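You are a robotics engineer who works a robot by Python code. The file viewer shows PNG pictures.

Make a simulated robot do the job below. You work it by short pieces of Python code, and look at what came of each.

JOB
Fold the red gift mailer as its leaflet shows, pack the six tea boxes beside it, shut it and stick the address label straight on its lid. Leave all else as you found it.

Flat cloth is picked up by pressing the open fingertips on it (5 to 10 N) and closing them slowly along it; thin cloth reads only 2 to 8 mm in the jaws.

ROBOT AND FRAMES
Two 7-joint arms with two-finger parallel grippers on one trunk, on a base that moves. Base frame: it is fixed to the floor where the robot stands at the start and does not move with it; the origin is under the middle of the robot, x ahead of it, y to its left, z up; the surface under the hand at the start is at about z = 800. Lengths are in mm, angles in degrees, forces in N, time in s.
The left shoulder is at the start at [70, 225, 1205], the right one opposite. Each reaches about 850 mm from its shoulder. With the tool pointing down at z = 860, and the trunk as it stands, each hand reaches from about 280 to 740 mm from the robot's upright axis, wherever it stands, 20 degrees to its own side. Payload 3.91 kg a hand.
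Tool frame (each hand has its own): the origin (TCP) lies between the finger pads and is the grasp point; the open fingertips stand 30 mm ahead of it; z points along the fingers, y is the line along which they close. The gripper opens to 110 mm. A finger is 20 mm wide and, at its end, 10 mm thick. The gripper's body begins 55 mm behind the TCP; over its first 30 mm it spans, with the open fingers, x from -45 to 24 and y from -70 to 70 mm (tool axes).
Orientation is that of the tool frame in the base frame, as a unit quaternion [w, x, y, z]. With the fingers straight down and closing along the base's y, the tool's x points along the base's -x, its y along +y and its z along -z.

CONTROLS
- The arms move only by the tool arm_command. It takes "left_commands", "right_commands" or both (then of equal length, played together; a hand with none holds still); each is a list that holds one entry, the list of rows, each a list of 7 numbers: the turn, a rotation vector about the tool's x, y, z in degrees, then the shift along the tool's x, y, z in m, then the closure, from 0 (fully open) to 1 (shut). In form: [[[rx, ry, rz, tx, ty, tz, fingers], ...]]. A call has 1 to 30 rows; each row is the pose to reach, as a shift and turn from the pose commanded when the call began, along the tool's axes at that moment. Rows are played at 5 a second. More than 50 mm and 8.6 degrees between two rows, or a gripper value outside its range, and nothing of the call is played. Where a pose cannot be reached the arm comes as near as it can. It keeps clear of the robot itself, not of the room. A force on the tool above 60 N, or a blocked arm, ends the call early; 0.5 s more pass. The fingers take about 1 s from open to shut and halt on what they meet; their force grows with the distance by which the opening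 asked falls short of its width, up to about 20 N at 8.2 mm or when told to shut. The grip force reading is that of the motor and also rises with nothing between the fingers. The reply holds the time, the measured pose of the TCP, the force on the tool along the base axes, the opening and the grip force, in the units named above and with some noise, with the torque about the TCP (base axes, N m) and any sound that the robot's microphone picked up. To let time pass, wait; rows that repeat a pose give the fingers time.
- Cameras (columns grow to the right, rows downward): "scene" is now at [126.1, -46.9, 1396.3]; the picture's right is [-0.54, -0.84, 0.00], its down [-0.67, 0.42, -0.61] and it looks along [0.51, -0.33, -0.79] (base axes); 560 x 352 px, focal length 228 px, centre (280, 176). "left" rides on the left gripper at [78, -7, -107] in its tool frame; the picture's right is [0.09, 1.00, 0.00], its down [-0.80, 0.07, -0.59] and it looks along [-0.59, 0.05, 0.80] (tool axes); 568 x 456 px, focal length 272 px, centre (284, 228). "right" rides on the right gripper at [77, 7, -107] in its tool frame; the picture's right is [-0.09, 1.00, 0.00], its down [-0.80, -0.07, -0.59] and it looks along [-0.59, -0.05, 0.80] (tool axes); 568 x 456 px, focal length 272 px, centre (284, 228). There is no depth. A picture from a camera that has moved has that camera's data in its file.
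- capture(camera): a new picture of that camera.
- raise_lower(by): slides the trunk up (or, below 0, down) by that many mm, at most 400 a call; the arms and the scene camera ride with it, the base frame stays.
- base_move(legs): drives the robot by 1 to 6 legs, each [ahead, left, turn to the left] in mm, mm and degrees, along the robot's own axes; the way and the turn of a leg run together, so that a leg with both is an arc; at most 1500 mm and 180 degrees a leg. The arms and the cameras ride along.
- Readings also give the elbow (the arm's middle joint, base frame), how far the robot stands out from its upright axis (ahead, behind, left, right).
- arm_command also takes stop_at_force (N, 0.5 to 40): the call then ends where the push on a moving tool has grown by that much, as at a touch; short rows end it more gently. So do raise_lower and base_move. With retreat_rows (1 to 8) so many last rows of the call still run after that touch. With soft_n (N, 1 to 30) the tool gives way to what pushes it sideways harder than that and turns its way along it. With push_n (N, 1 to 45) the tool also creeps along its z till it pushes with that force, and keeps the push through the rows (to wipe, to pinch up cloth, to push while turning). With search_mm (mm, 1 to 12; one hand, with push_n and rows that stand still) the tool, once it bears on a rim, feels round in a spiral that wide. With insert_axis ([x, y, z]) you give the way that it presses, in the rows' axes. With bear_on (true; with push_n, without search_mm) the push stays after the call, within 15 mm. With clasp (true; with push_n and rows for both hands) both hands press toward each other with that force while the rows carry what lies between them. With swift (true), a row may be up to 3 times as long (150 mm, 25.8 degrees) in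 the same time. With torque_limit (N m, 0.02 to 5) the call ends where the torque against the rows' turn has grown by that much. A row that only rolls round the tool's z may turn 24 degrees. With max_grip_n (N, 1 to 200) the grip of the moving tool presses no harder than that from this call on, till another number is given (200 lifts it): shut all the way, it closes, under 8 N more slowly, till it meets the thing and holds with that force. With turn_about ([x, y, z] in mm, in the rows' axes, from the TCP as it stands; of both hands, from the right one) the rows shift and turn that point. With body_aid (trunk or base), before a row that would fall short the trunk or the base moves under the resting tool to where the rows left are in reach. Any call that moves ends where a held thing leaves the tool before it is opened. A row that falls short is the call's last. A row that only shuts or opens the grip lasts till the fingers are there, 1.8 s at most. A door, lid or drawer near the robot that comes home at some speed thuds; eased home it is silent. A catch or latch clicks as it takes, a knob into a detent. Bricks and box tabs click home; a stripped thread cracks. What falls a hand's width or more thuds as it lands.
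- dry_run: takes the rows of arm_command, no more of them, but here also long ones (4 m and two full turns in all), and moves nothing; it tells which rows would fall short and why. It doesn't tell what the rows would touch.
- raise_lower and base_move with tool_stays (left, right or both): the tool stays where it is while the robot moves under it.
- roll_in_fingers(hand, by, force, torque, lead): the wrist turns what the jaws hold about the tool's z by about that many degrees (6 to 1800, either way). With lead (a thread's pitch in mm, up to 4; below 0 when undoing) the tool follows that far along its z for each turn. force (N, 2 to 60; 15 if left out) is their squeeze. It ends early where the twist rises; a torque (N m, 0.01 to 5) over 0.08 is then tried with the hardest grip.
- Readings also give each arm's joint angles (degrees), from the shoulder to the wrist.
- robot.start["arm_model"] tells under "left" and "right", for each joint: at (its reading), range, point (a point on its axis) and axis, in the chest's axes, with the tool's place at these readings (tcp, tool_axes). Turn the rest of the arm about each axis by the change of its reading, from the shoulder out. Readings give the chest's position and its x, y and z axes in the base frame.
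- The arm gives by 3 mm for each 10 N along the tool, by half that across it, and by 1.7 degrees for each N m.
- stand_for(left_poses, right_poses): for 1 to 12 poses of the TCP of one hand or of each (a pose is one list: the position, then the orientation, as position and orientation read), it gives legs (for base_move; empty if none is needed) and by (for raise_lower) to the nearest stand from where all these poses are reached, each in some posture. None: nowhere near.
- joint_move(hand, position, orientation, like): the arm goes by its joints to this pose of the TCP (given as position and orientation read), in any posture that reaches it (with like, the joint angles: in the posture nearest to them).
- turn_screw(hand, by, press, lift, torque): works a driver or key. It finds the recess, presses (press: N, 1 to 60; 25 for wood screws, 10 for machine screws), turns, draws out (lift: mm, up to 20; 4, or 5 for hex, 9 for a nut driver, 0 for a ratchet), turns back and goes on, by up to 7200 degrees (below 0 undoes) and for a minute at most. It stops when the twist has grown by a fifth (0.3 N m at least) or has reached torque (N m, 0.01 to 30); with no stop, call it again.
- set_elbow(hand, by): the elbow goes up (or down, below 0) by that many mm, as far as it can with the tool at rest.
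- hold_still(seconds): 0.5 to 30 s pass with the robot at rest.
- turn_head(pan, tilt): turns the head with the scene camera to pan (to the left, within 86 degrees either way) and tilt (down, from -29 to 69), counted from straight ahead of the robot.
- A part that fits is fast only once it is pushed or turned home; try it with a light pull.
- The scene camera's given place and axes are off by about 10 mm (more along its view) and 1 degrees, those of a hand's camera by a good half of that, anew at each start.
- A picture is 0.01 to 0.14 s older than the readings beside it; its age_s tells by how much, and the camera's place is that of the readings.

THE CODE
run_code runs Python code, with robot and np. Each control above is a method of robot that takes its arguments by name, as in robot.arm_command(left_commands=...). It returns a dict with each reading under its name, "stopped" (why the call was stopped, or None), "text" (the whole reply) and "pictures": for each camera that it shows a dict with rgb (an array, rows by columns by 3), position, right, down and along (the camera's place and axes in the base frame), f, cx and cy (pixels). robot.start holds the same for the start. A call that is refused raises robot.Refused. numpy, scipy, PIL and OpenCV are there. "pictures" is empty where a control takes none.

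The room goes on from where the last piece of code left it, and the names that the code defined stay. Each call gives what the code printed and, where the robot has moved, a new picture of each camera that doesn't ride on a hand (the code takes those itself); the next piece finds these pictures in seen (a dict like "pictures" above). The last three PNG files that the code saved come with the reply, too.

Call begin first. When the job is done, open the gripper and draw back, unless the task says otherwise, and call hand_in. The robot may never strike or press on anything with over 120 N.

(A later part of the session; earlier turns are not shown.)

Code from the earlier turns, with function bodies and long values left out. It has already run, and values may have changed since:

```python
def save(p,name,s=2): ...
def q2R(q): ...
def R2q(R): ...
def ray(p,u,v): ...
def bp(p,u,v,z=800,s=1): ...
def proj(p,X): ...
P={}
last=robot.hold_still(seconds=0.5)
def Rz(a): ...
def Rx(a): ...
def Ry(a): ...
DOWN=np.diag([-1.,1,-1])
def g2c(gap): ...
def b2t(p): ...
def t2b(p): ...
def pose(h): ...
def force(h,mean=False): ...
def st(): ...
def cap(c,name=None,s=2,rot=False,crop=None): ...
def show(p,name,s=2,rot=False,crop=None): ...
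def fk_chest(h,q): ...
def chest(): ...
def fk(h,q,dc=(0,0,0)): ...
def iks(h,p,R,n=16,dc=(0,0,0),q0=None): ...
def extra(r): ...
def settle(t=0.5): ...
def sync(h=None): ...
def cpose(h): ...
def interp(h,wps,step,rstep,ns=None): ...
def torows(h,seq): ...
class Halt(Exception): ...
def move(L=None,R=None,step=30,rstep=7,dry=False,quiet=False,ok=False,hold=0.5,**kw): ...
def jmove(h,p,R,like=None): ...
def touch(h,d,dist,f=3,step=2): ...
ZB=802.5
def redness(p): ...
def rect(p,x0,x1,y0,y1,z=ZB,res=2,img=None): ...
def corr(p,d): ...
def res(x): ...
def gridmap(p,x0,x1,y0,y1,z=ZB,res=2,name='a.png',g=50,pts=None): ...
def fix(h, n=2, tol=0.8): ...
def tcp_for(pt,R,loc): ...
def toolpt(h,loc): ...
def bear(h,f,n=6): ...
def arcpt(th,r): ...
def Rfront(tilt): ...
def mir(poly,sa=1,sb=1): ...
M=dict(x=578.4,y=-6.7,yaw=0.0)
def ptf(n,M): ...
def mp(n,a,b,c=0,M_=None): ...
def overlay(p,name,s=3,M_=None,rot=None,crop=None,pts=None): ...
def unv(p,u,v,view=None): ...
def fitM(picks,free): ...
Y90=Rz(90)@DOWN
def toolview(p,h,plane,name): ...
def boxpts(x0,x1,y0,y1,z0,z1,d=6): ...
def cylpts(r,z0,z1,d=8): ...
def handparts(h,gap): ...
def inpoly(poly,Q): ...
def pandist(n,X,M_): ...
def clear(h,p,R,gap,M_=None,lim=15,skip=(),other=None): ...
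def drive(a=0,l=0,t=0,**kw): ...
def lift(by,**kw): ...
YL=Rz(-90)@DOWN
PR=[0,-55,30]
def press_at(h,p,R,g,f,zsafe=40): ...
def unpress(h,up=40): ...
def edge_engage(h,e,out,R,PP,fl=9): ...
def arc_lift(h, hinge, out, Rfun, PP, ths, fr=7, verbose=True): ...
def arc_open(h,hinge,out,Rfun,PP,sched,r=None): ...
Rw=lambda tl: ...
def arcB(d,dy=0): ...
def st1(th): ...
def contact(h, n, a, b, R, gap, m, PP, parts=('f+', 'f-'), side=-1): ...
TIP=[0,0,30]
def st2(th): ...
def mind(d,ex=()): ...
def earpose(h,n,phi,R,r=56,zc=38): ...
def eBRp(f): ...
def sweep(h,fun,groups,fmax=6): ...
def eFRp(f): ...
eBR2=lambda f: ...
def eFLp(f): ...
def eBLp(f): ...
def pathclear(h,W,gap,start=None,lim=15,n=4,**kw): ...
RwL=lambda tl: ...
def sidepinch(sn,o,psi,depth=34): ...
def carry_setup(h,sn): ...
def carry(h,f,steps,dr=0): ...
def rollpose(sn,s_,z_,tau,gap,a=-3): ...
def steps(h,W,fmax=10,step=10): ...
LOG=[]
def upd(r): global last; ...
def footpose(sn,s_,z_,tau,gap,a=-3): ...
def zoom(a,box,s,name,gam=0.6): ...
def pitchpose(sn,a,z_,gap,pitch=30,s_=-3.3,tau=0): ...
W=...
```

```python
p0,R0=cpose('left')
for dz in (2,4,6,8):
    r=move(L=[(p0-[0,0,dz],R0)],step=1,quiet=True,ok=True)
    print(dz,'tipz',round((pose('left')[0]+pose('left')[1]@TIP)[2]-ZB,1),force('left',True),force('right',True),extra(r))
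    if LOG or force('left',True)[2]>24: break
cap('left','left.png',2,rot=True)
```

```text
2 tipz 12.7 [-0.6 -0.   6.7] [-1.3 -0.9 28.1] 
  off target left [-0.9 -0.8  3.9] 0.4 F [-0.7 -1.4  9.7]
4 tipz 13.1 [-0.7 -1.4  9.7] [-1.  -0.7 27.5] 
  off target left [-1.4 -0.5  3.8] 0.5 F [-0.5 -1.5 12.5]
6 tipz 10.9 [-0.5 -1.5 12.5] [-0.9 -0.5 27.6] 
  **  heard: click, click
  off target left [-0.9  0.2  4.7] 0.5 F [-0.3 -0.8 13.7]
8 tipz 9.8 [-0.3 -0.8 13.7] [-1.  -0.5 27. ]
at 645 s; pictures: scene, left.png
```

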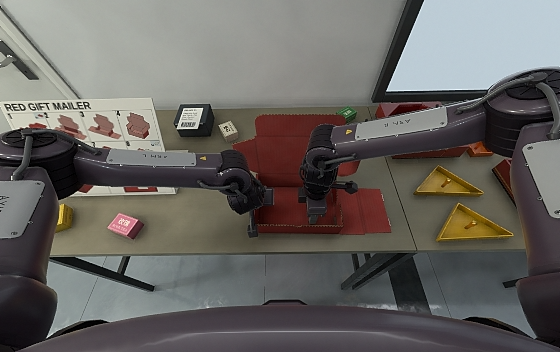

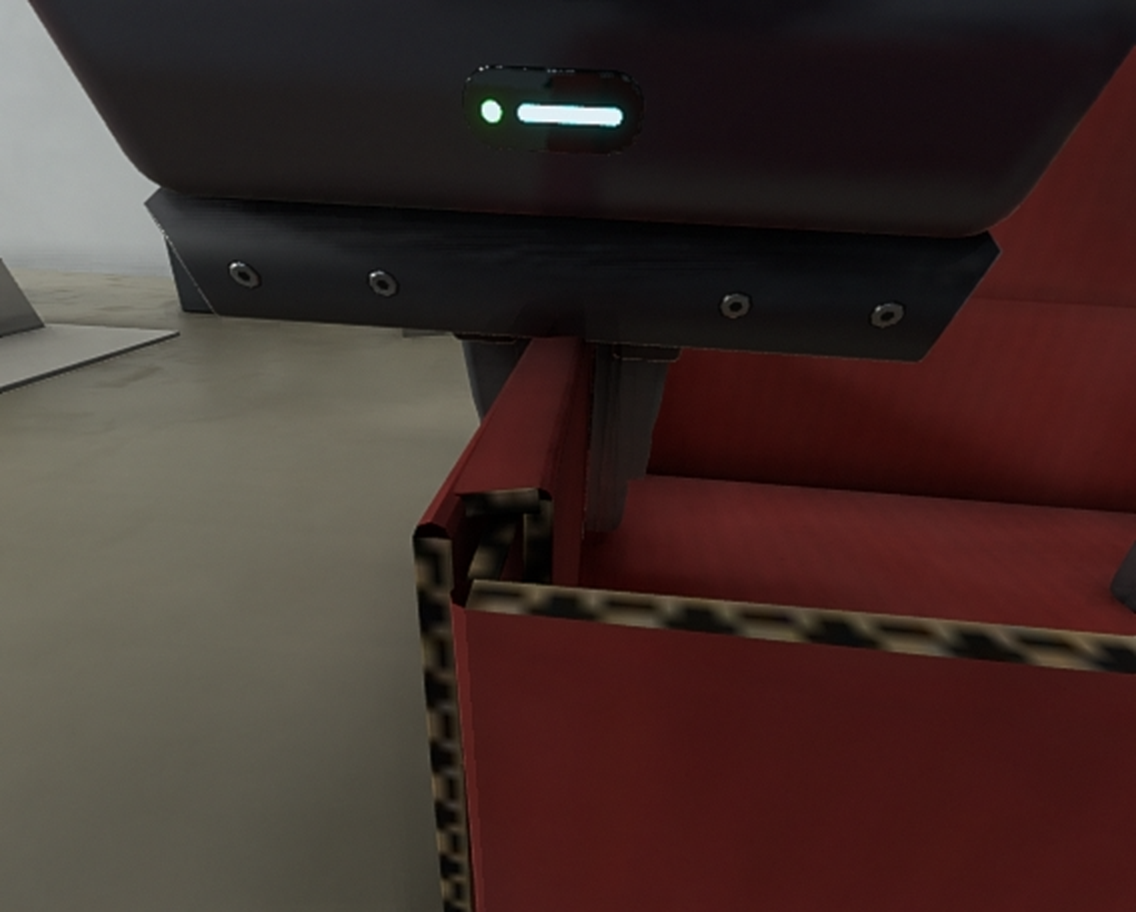

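```python
r=move(L=[(p0-[0,0,10.5],R0)],step=1,quiet=True,ok=True)
print('tipz',round((pose('left')[0]+pose('left')[1]@TIP)[2]-ZB,1),force('left',True))
move(L=[pitchpose('L',35,20,12,30,-3.6)],step=3,quiet=True); st()
move(L=[pitchpose('L',35,24,40,30,-3.6)],step=3,quiet=True); st()
cap('left','left.png',2,rot=True)
```

```text
off target left [-2.  -1.3  7.2] 0.6 F [-0.6 -2.2 17.9]
tipz 9.8 [-0.6 -2.2 17.9]
  left [460.   75.6 847.4] z [ 51.  -2. -86.] F [-0. -0. -0.] gap 11.5 gf 0.1 q [  79.   31. -109.  108.  -57.  -46.  158.]
  right [423.9 -89.4 834.2] z [   0.    0. -100.] F [-1.5 -1.1 27.6] gap 55.0 gf 0.0 q [  92.   22. -122.   98.  -59.   -2.   75.]
  left [459.8  75.5 852.4] z [ 51.  -2. -86.] F [ 0.1 -0.1  0.1] gap 39.5 gf 0.0 q [  79.   31. -109.  109.  -58.  -45.  158.]
  right [423.9 -89.4 834.2] z [   0.    0. -100.] F [-1.3 -1.1 27.8] gap 55.0 gf 0.1 q [  92.   22. -122.   98.  -59.   -2.   75.]
at 650 s; pictures: scene, left.png
```

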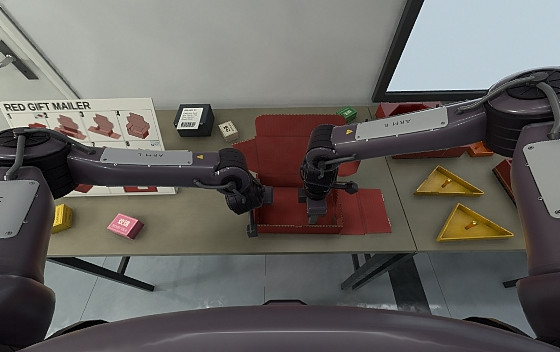

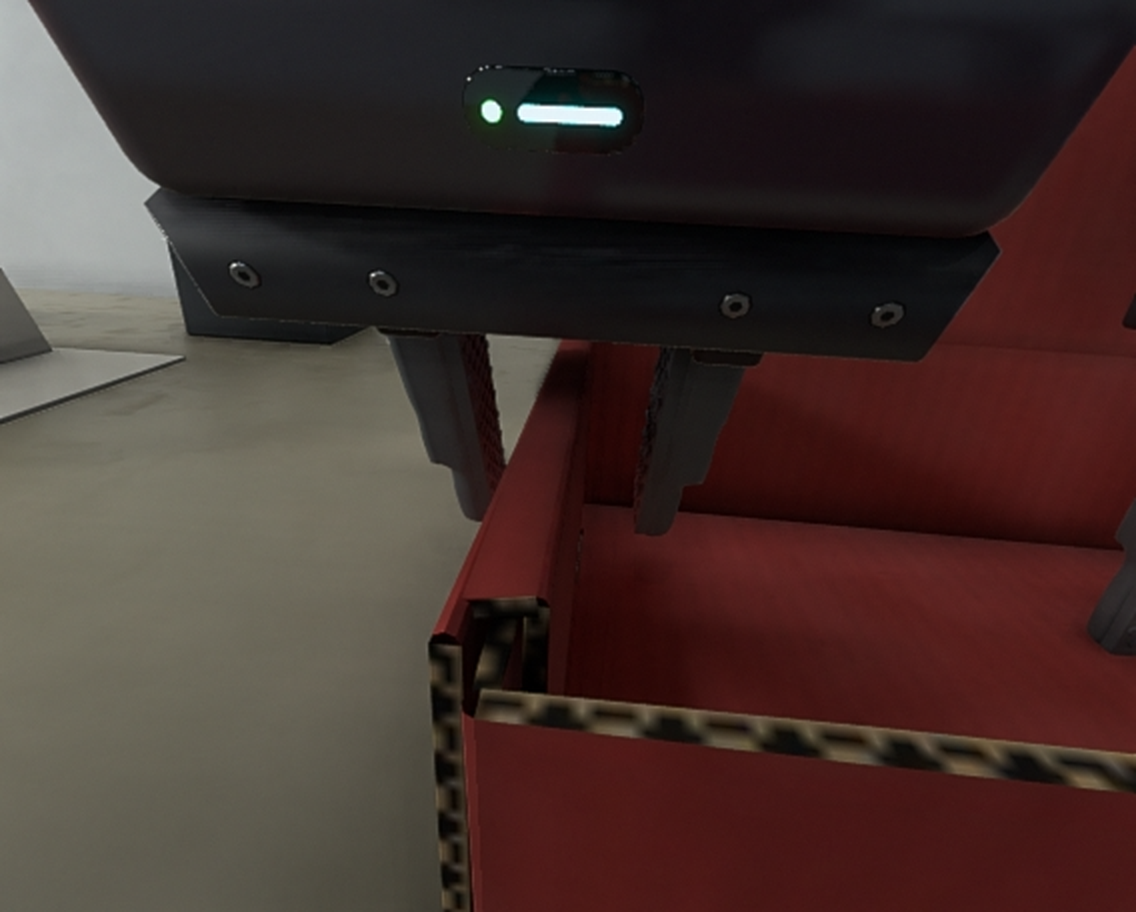

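```python
M.update(oL=90,sL=88,iL=92)
p,R=cpose('left')
move(L=[(p+[-15,0,80],R,g2c(40)),(np.array([400,130,990.]),Rz(-45)@DOWN,g2c(55)),(np.array([400,130,990.]),YL,g2c(55))]); 
unpress('right',110); st()
move(R=[(np.array([400,-170,1000.]),Y90)]); st()
cap('left','left.png',3,rot=True,crop=(0,0,568,300)); cap('right','right.png',3,rot=True,crop=(0,0,568,300))
overlay(P['left'],'left.png'); overlay(P['right'],'right.png')
```

```text
off target left [-3.3  1.4 -1.7] 0.3 F [0.  0.  0.4]
unpress [420.7 -89.8 844.3] [-0.3  0.4  0.6]
  off target right [1.4 0.1 1.7] 0.2 F [-0.3  0.   0.3]
  left [398.1 130.8 988.5] z [   0.    0. -100.] F [-0.   0.1 -0.1] gap 54.6 gf 0.0 q [ 118.   36. -120.  120.  -68.   13.   81.]
  right [425.2 -89.2 945.9] z [   0.    0. -100.] F [-0.3  0.   0.3] gap 55.0 gf 0.1 q [ 105.   26. -114.  108.  -70.    8.   80.]
  off target right [ 1.3 -1.2  1.8] 0.1 F [ 0.4 -0.2 -0.1]
  left [399.6 130.7 987.5] z [   0.    0. -100.] F [-0.  -0.2 -0. ] gap 54.6 gf 0.1 q [ 118.   36. -120.  120.  -68.   13.   81.]
  right [ 401.3 -171.2 1001.8] z [   0.    0. -100.] F [ 0.4 -0.2 -0.1] gap 55.0 gf 0.1 q [ 118.   43. -118.  120.  -73.   13.   74.]
at 660 s; pictures: scene, left.png, right.png
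```

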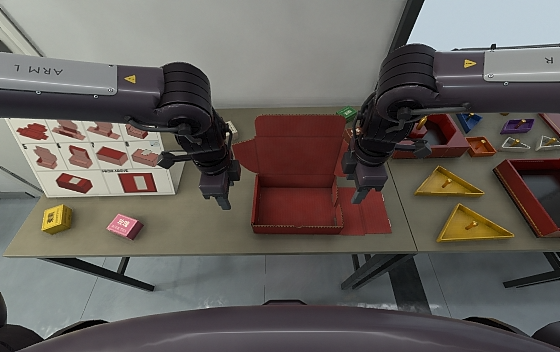

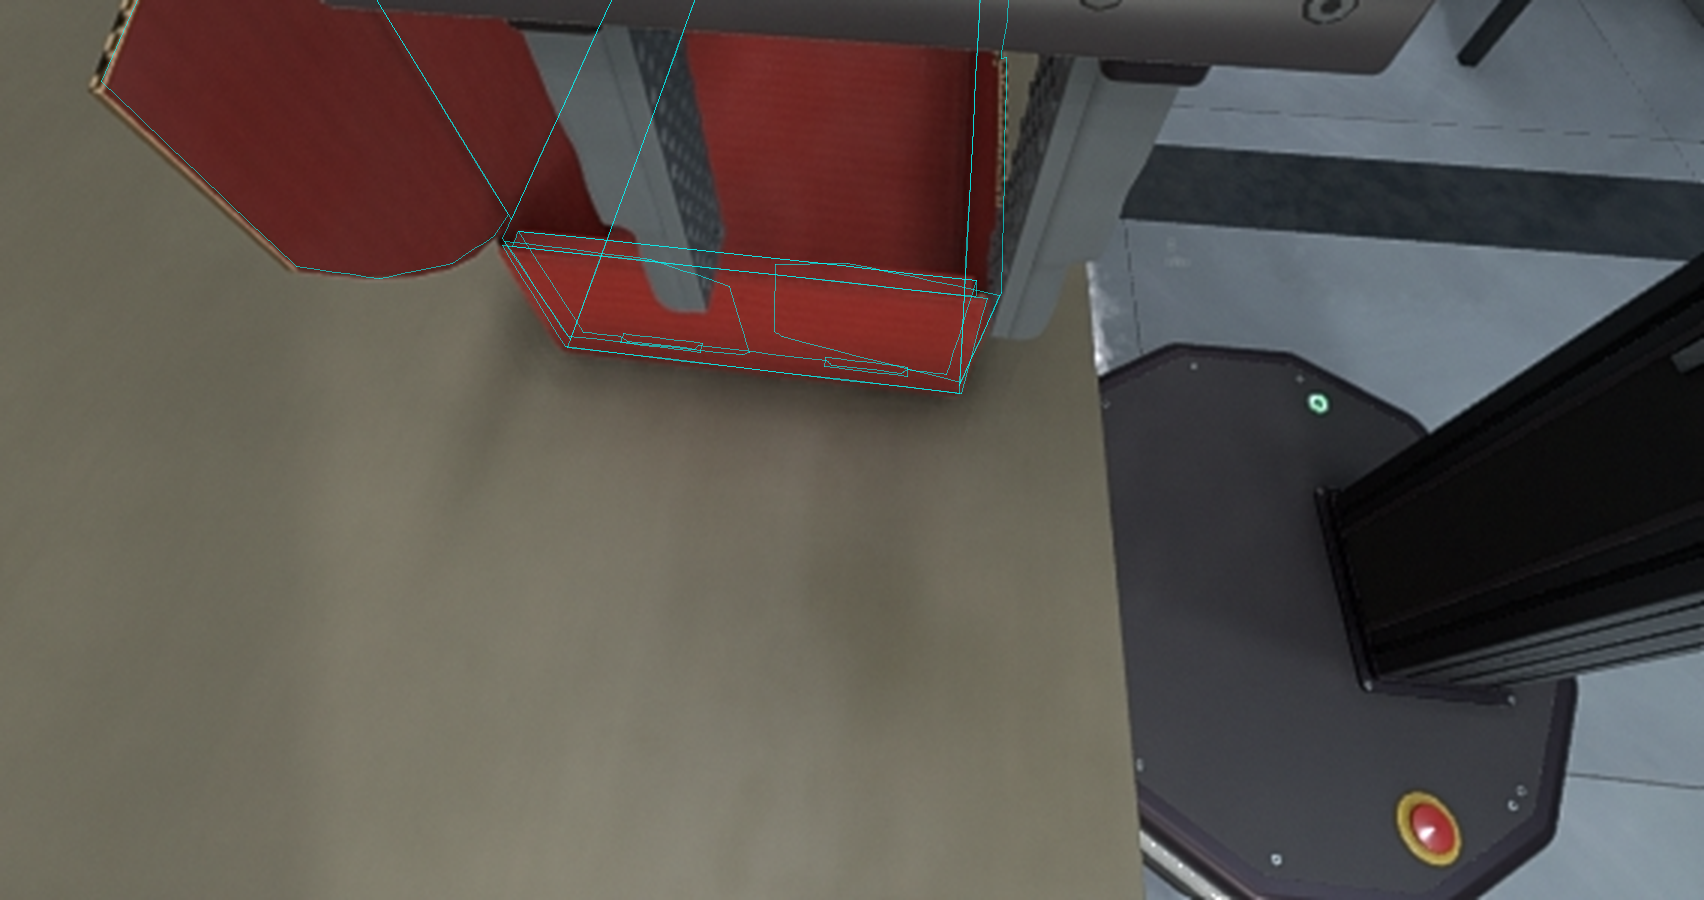

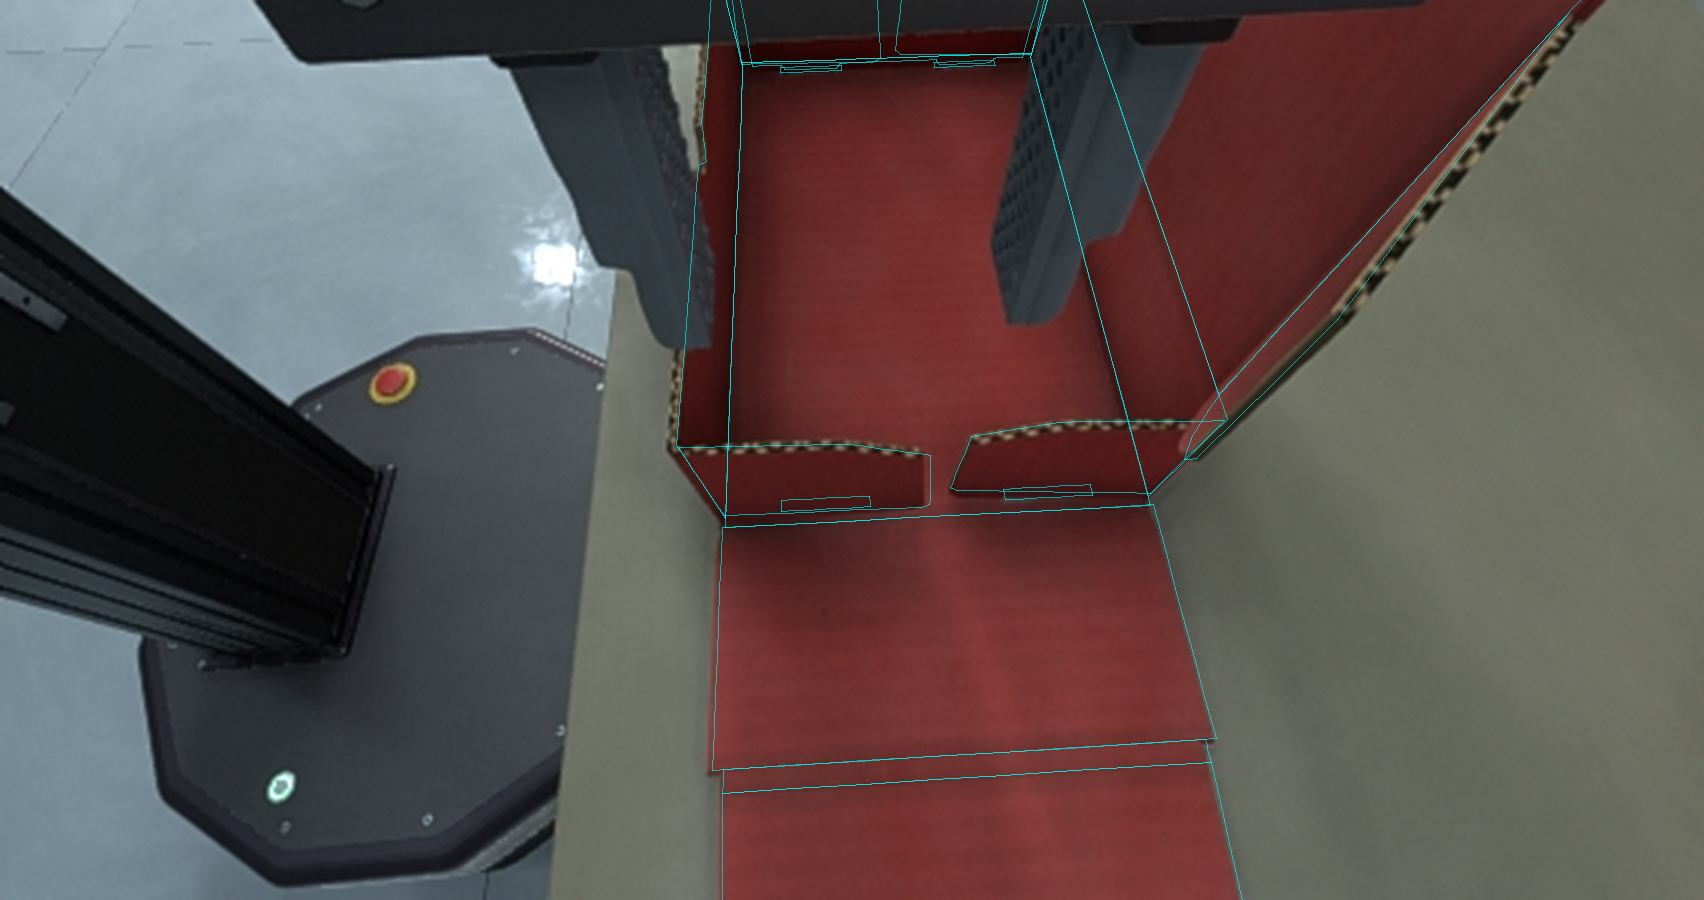

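```python
M['x']=436.3
hp=np.array([423,8,802.6+30.])
print(clear('left',hp,YL,55,skip=('base',)))
move(L=[(np.array([423,8,960.]),YL,g2c(55))])
press_at('left',hp,YL,g2c(55),22,zsafe=60)
def wingpose(sn,w,d=50,r=108,up=0,m0=None):
    # fingers come down along the lid's plane and straddle the lid flap; camera points away from the crease
    s=1 if sn=='L' else -1; m=dict(m0 or M); m['w'+sn]=w
    Rw,t=ptf('w'+sn,m); z=-Rw[:,0]; x=s*Rw[:,1]; R=np.stack([x,np.cross(z,x),z],1)
    return tcp_for(mp('w'+sn,151.5+r+up,s*(112+d),-1.3,m),R,TIP),R,m
oth=('left',*pose('left'),55)
for w in (47,25,0,-25,-42):
    p,R,m=wingpose('R',w); print(w,p,R[:,0],clear('right',p,R,3,m,skip=('wR',),other=oth))
p,R,m=wingpose('R',47,up=60)
print(pathclear('right',[(p+[-20,-20,30],R),(p,R),wingpose('R',47)[:2]],30,other=oth))
move(R=[(p+[-20,-20,30],R),(p,R)]+[wingpose('R',w)[:2] for w in (47,25,0,-25,-42)],dry=True)
```

```text
{'f+:table': 2.6, 'f-:table': 2.6}
  off target left [-2.  -2.4 -1.3] 0.1 F [ 0.1 -0.1  0.2]
  STOP: stopped in row 6 (left hand): the force on the tool changed by as much as was asked; the commanded pose now lies on the row's line, as far along as the tool got
touch [424.7  10.9 833.3] [-0.2  0.2  0.3]
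[-2.9  3.  21.6] [425.   10.7 832.8]
47 [ 480.7 -193.1 1013.7] [-0.8 -0.7  0. ] {'body:tuck': 8.4}
25 [ 496.  -204.5 1013.4] [-0.5 -0.9  0. ] {'body:tuck': 9.2}
0 [ 517.1 -209.3 1012.9] [-0. -1. -0.] {'body:tuck': 9.0}
-25 [ 538.3 -204.8 1012.4] [ 0.4 -0.9 -0. ] {'body:tuck': 7.5}
-42 [ 550.7 -196.7 1012.1] [ 0.6 -0.8 -0. ] {'body:tuck': 6.0}
{'f+:wR': 13.8, 'f-:wR': 13.5, 'body:tuck': 8.4}
dry: every row is in reach
at 671 s; pictures: scene
```

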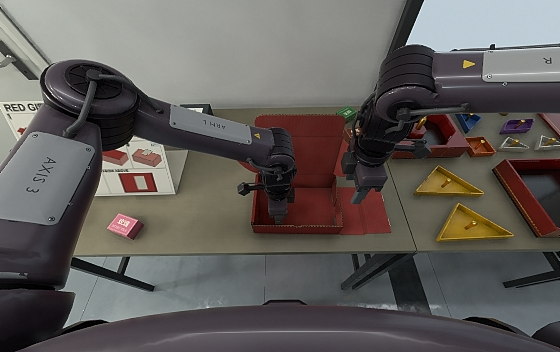

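```python
p,R,m=wingpose('R',47,d=52,up=60)
move(R=[(p+[-20,-20,30],R,g2c(30)),(p,R,g2c(30))]); fix('right')
move(R=[wingpose('R',47,d=52,up=20)[:2]],step=8,stop_at_force=3); st()
overlay(cap('right',False),'right.png')
```

```text
off target right [-1.2 -2.9 -0.5] 0.3 F [ 0.  -0.2 -0.4]
  off target right [1.6 0.4 2.1] 0.4 F [ 0.2 -0.4 -0.2]
  off target right [ 2.2 -0.   0.3] 0.3 F [0.  0.2 0.2]
  left [425.   10.7 832.8] z [   0.    0. -100.] F [-1.8  2.4 20.6] gap 54.9 gf 0.3 q [  95.    7. -125.   91.  -56.    4.   84.]
  right [ 481.8 -194.5 1034.1] z [  -2.    1. -100.] F [0.  0.2 0.2] gap 30.4 gf 0.0 q [ 126.   34. -129.  102.  -68.   26.  111.]
at 679 s; pictures: scene, right.png
```

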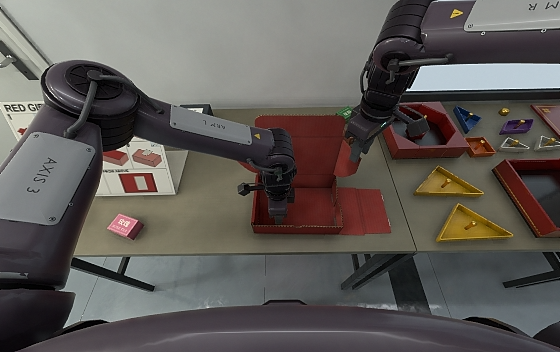

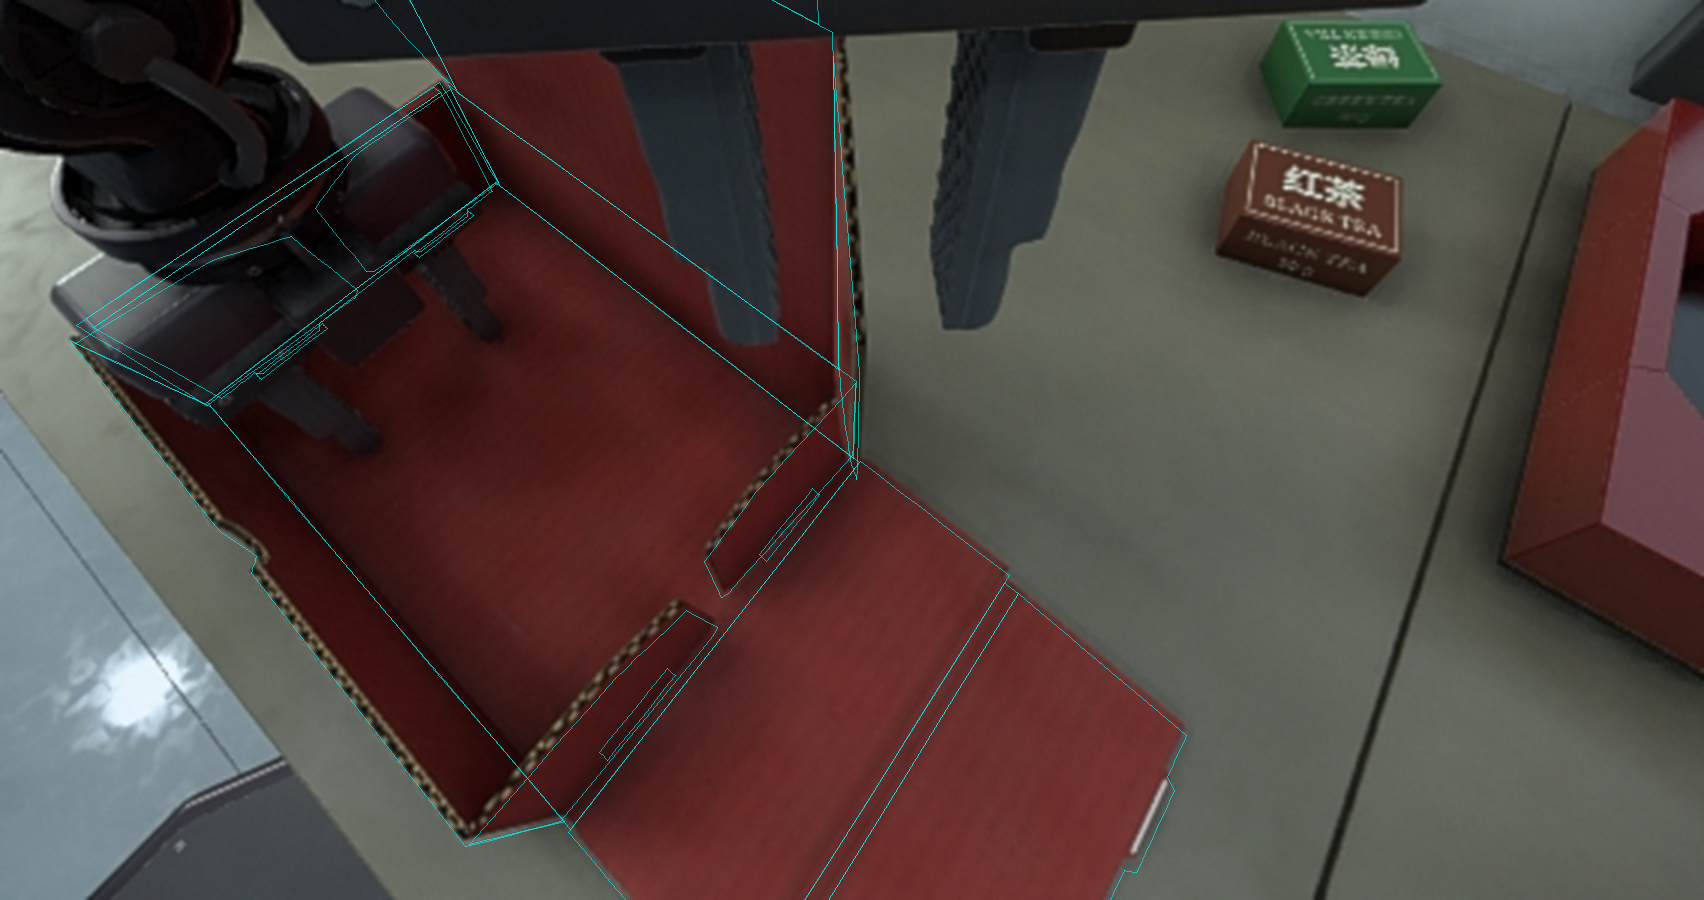

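```python
p,R,m=wingpose('R',47,d=52)
move(R=[(p,R,g2c(30))],step=8,stop_at_force=3); fix('right')
move(R=[(p,R,1.0)]*3,max_grip_n=12,quiet=True); st()
def wingturn(h,sn,ws,d=52,r=108,fmax=12,m0=None):
    off=np.zeros(3)
    for grp in ws:
        W=[]
        for w in grp:
            p,R,m=wingpose(sn,w,d=d,r=r,m0=m0); W.append((p+off,R))
        move(**{h[0].upper():W},quiet=True,hold=0); settle(); F=force(h,True)
        print(grp[-1],F,'off',off,'gap',last[h+'_finger_gap'],'T',last.get(h+'_ft_torque'))
        if np.linalg.norm(F)>fmax: print('force!'); return False,off
        off=off+np.clip(F*0.2,-1.5,1.5)
    return True,off
ok,off=wingturn('right','R',[(40,33),(26,19),(12,5),(-2,-9),(-16,-23),(-30,-37),(-44,)])
overlay(cap('right',False),'right.png')
```

```text
off target right [1.8 0.2 1. ] 0.3 F [-0.2  0.  -0.1]
  left [425.1  10.6 832.8] z [   0.    0. -100.] F [-2.5  3.1 21.2] gap 54.9 gf 0.1 q [  95.    7. -125.   91.  -56.    4.   84.]
  right [ 478.8 -194.5 1013.1] z [  -2.   -0. -100.] F [-0.9 -2.6 -0.1] gap 2.3 gf 10.6 q [ 123.   34. -129.  102.  -67.   23.  112.]
33 [ 0.4 -3.1 -0.5] off [0. 0. 0.] gap 2.6 T None
19 [ 0.3 -2.9  0.3] off [ 0.1 -0.6 -0.1] gap 2.6 T None
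5 [ 0.3 -4.   0.2] off [ 0.1 -1.2 -0. ] gap 2.6 T None
-9 [ 0.6 -4.2 -0.2] off [ 0.2 -2.   0. ] gap 2.6 T None
-23 [ 0.8 -2.2  0.2] off [ 0.3 -2.8 -0. ] gap 2.6 T None
-37 [ 0.7 -1.1  0.3] off [ 0.5 -3.3  0. ] gap 2.6 T None
-44 [ 0.8 -0.3  0.2] off [ 0.7 -3.5  0.1] gap 2.6 T None
at 695 s; pictures: scene, right.png
```

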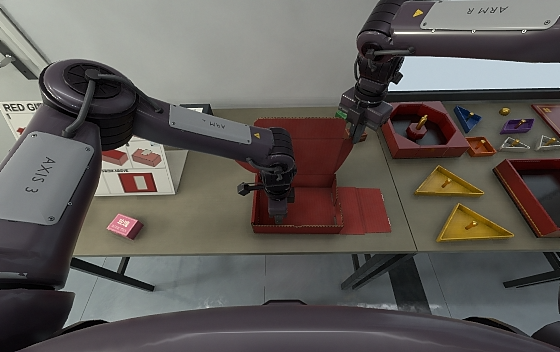

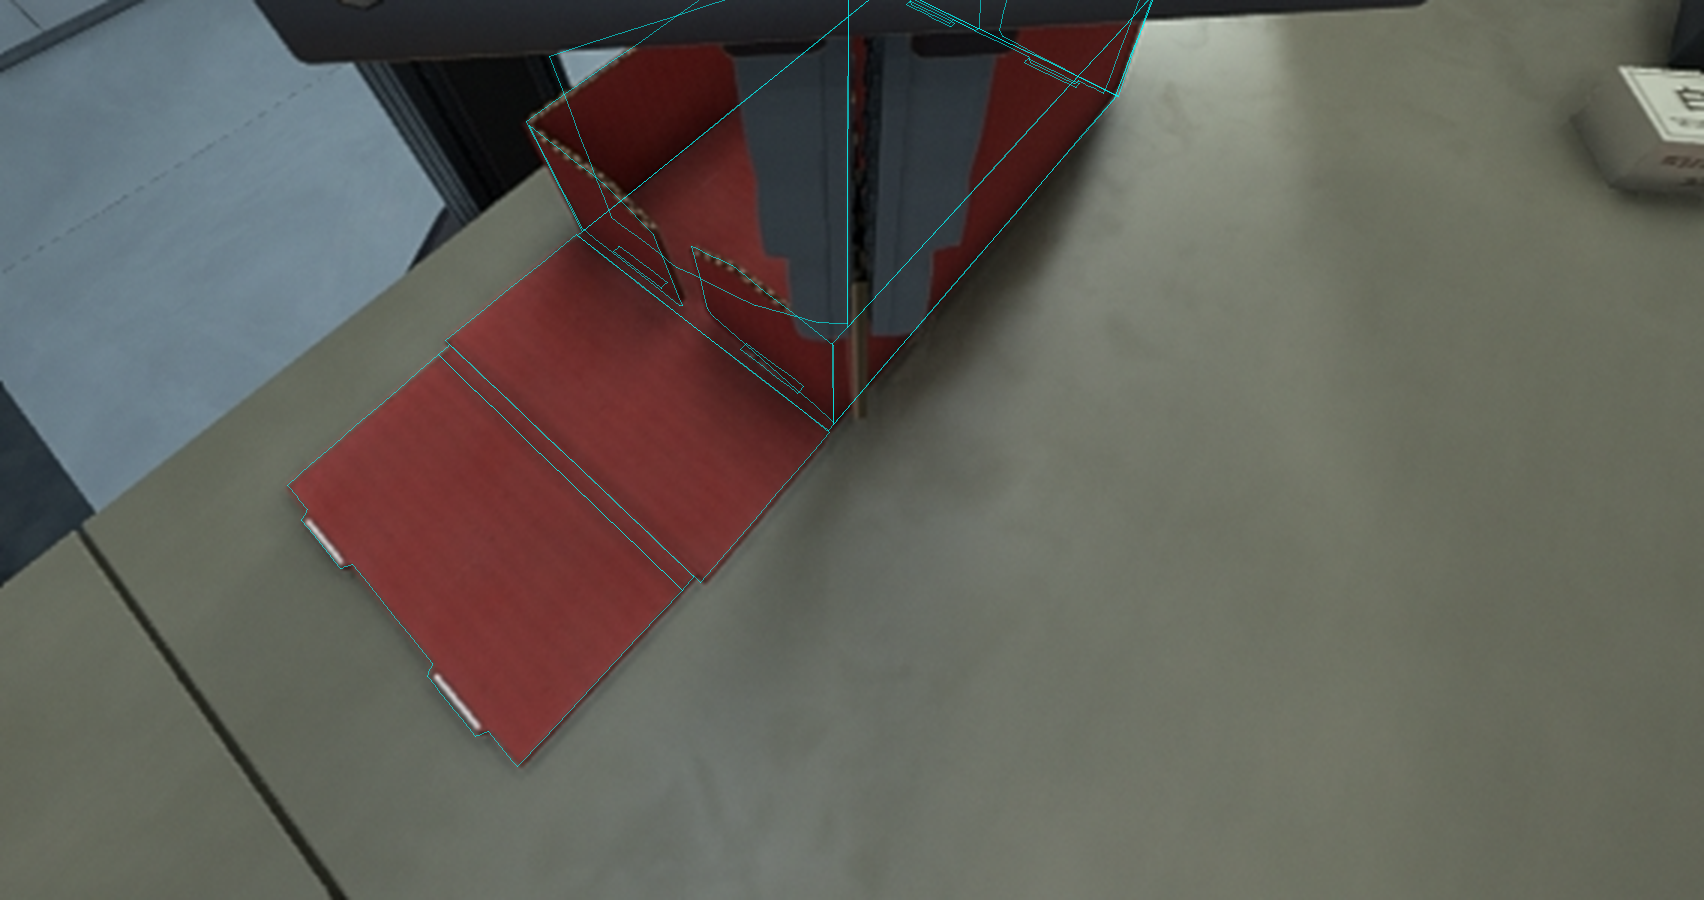

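```python
W=[(wingpose('R',w,d=52)[0]+off,wingpose('R',w,d=52)[1]) for w in (-37,-30,-23,-16,-9,-3)]
move(R=W,quiet=True); print(force('right',True), {k:v for k,v in last.items() if 'torque' in k})
p,R=cpose('right')
move(R=[(p,R,g2c(30))]*2,max_grip_n=200,quiet=True)
move(R=[(p+[0,-10,55],R)],quiet=True)
M['wR']=0
overlay(cap('right',False),'right.png')
```

```text
[-0.1  1.6  0.1] {'left_wrist_torque': [0.14, 0.12, 0.14], 'right_wrist_torque': [0.0, -0.01, 0.0]}
  off target right [-1.2  1.9 -2.7] 0.3 F [ 0.3 -0.1  0.1]
at 701 s; pictures: scene, right.png
```

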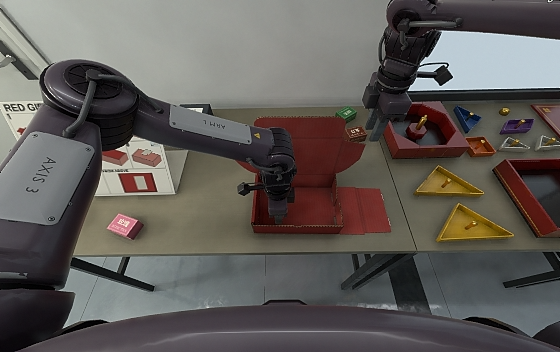

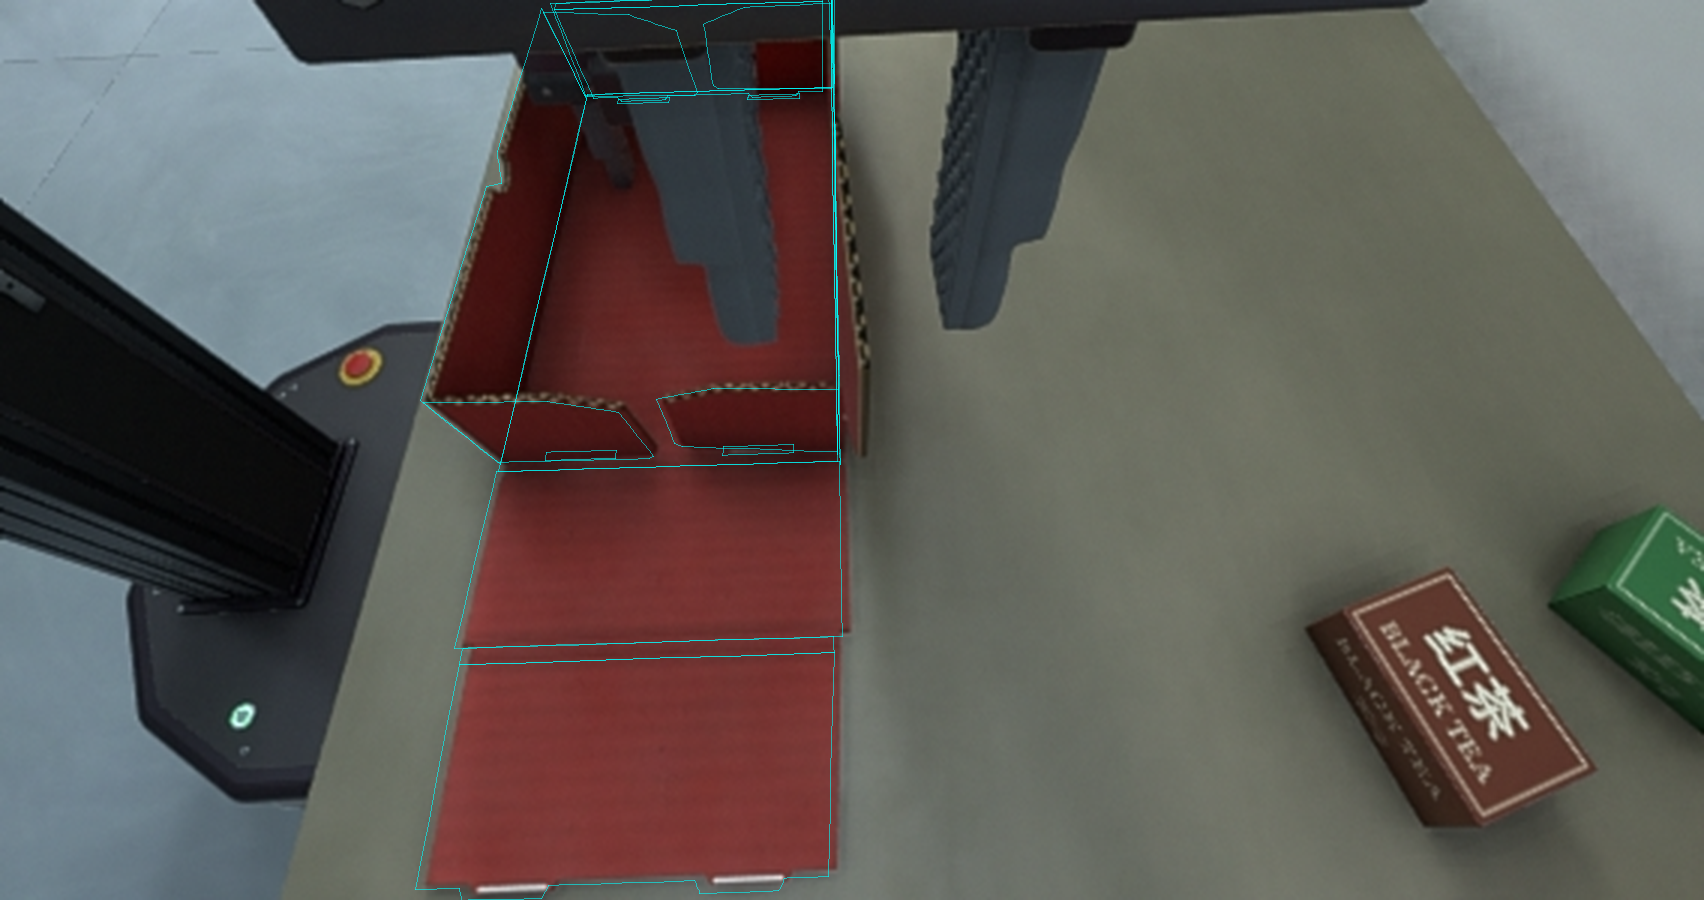

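```python
M['x']=437.3; M['wR']=-2
out=Rz(M['yaw'])@np.array([0,-1,0.])
Rt=lambda tl: Rz(M['yaw'])@Rx(tl)@DOWN
tiltf=lambda t: float(np.interp(t,[0,24,60,105],[2,2,15,20]))
hg=mp('oR',0,-200); e=mp('iR',0,-273)
oth=('left',*pose('left'),55)
W=[]
for t in (0,12,24,40,55,70,85,105):
    R=Rt(tiltf(t)); pt=hg+out*73*np.cos(np.radians(t))+np.array([0,0,73*np.sin(np.radians(t))]); p=tcp_for(pt,R,PR)
    m=dict(M); m['sR']=t/2; m['iR']=t/2
    print(t,p,clear('right',p,R,110,m,skip=('iR',),other=oth)); W.append((p,R))
pre=[(np.array([440,-260,1050.]),Y90,0.0),(np.array([420,-270,960.]),Rt(2),0.0)]
print(pathclear('right',pre+[(W[0][0]+[0,0,45],W[0][1])],110,other=oth))
move(R=pre+W,dry=True)
```

```text
0 [ 430.  -263.5  834.4] {'f+:oR': 3.8, 'f+:table': 6.3, 'f-:table': 2.2}
12 [ 430.1 -261.9  849.6] {}
24 [ 430.2 -257.2  864.1] {}
40 [ 430.5 -249.9  886.6] {'f+:eFR': 12.3}
55 [ 430.8 -239.6  904.1] {}
70 [ 431.3 -224.9  915.2] {}
85 [ 431.9 -207.6  920.6] {}
105 [ 432.7 -184.1  920. ] {}
{}
dry: every row is in reach
at 701 s; pictures: scene
```

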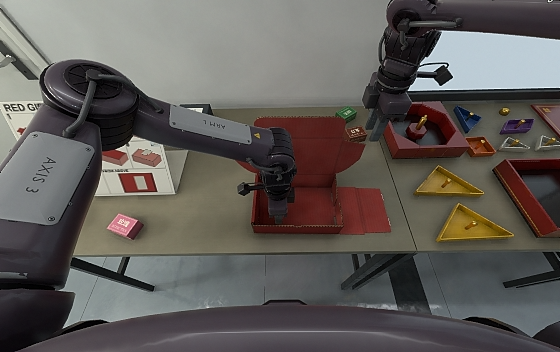

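```python
move(R=pre,quiet=True); st()
ok=edge_engage('right',e,out,Rt(2),PR,fl=8); print(ok); st()
overlay(cap('right',False),'right.png')
```

```text
left [425.9  11.  833. ] z [   0.    0. -100.] F [-0.9  3.1 23.1] gap 54.9 gf 0.1 q [  94.    7. -125.   91.  -56.    4.   84.]
  right [ 419.1 -269.2  958.6] z [   0.    3. -100.] F [ 0.1  0.5 -0.3] gap 109.9 gf 0.1 q [ 115.   57. -125.  114.  -70.    7.  145.]
  off target right [ 0.1 -1.9  1.5] 0.4 F [-0.1  0.   0.3]
  off target right [-1.2  1.  -2.4] 0.3 F [-0.7  0.2 -0.2]
  STOP: stopped in row 8 (right hand): the force on the tool changed by as much as was asked; the commanded pose now lies on the row's line, as far along as the tool got
touch [ 429.4 -270.6  833.3] [ 0.  -0.2 -0.2]
pad [ 427.5 -324.5  801.4]
[ 426.9 -321.3  800.5] [-0.3 -2.7  4.5]
[ 429.1 -319.3  799.9] [-0.6 -3.5  4.7]
[ 427.5 -317.8  800.1] [-0.5 -4.9  4.9]
[ 427.5 -317.5  800.1] [-0.3 -8.2  2.7]
True
  left [425.9  10.9 833. ] z [   0.    0. -100.] F [-0.9  3.9 22.7] gap 54.9 gf 0.5 q [  96.    8. -124.   92.  -57.    5.   85.]
  right [ 429.2 -263.3  831.5] z [   0.    2. -100.] F [-0.3 -8.2  2.7] gap 109.9 gf 0.4 q [  95.   52. -122.  103.  -60.   -3.  141.]
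at 717 s; pictures: scene, right.png
```

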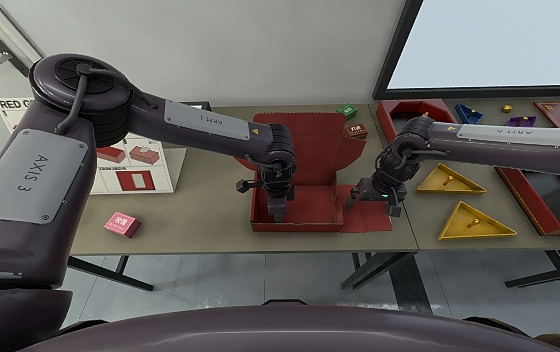

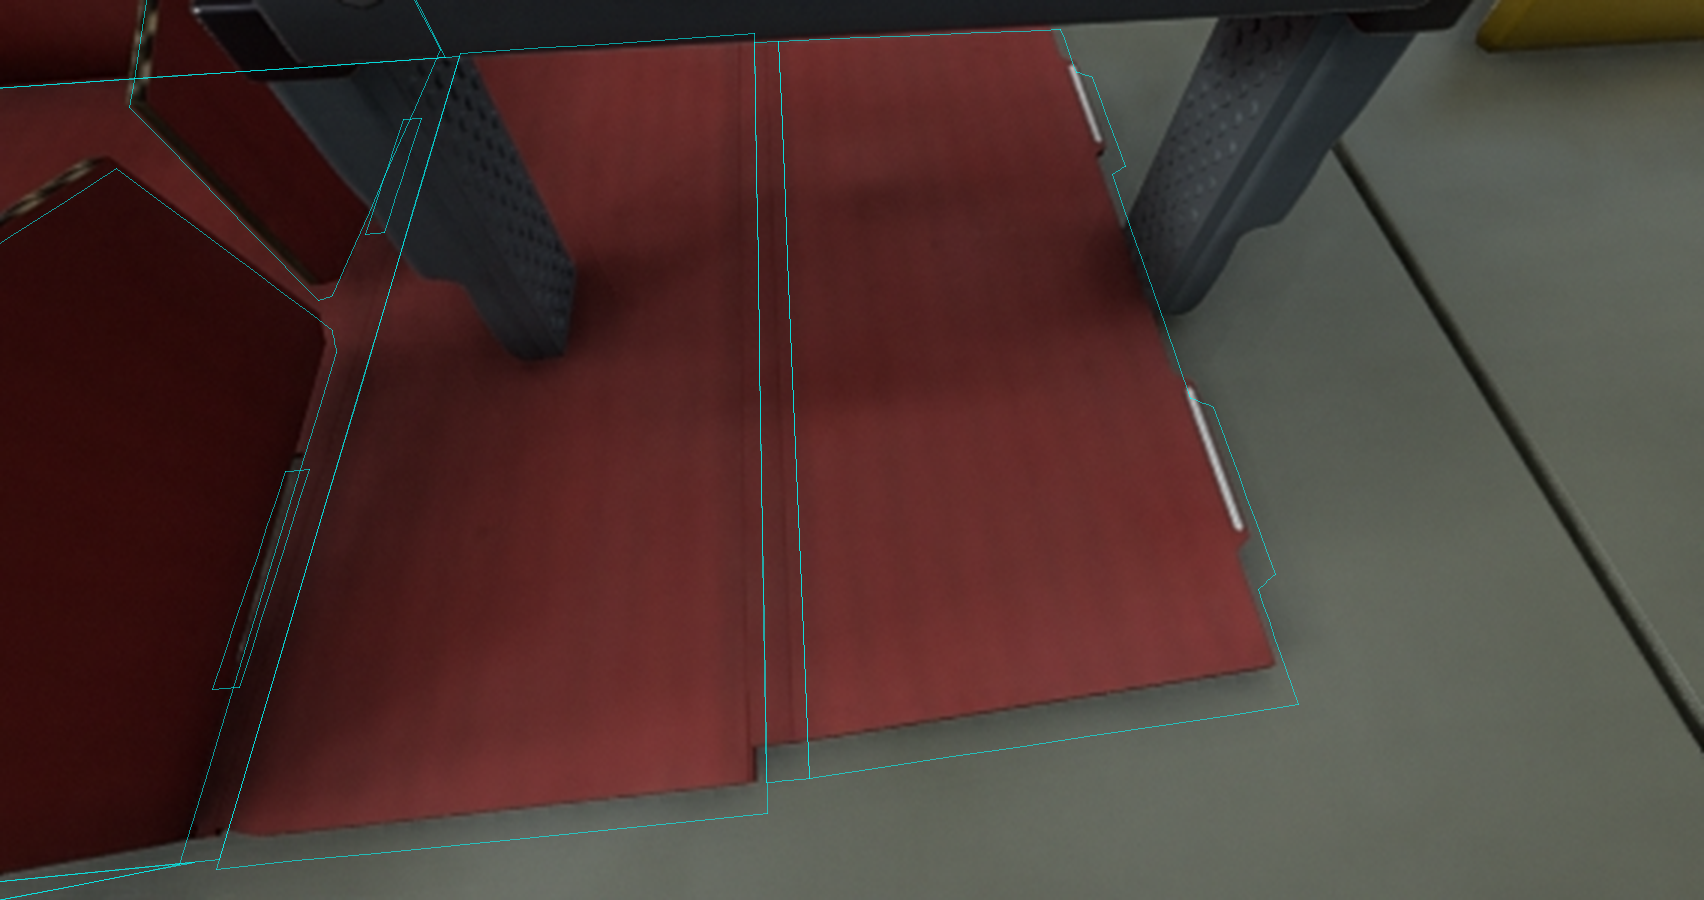

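```python
p=P['right']
fitM([(p,'oR',-80,-197,757,782),(p,'iR',-73.5,-273,1275,663),(p,'iR',73.5,-273,1055,27),(p,'oR',-80,-123.3,220,833)],['x','y','yaw'])
out=Rz(M['yaw'])@np.array([0,-1,0.]); hg=mp('oR',0,-200,-1.3)
R_now=cpose('right')[1]; Rt=lambda tl: Rx(tl-2)@R_now
r=None
for sched in ([(2,2,0),(4,2,0)],[(7,2,0),(10,2,0)],[(14,2,0),(17,2,0)],[(21,2,0),(24,2,0)]):
    r,ok=arc_open('right',hg,out,Rt,PR,sched,r)
    if not ok: break
overlay(cap('right',False),'right.png')
```

```text
{'x': 441.0, 'y': -43.7, 'yaw': -1.8} res [-1.1  1.4  0.2 -3.1  2.3  2.9 -0.3  0.2]
4 73.4 [ 427.9 -318.2  805.2] [-1. -8.  0.] rad 8.0 tan -0.5
10 73.4 [ 427.5 -317.4  813.2] [-1.5 -7.6  0.5] rad 7.6 tan -0.8
17 73.4 [ 427.4 -315.8  821.8] [-0.3 -7.2  0.5] rad 7.0 tan -1.6
24 73.4 [ 426.8 -312.1  829.3] [ 0.3 -7.   1.8] rad 7.1 tan -1.2
at 722 s; pictures: scene, right.png
```

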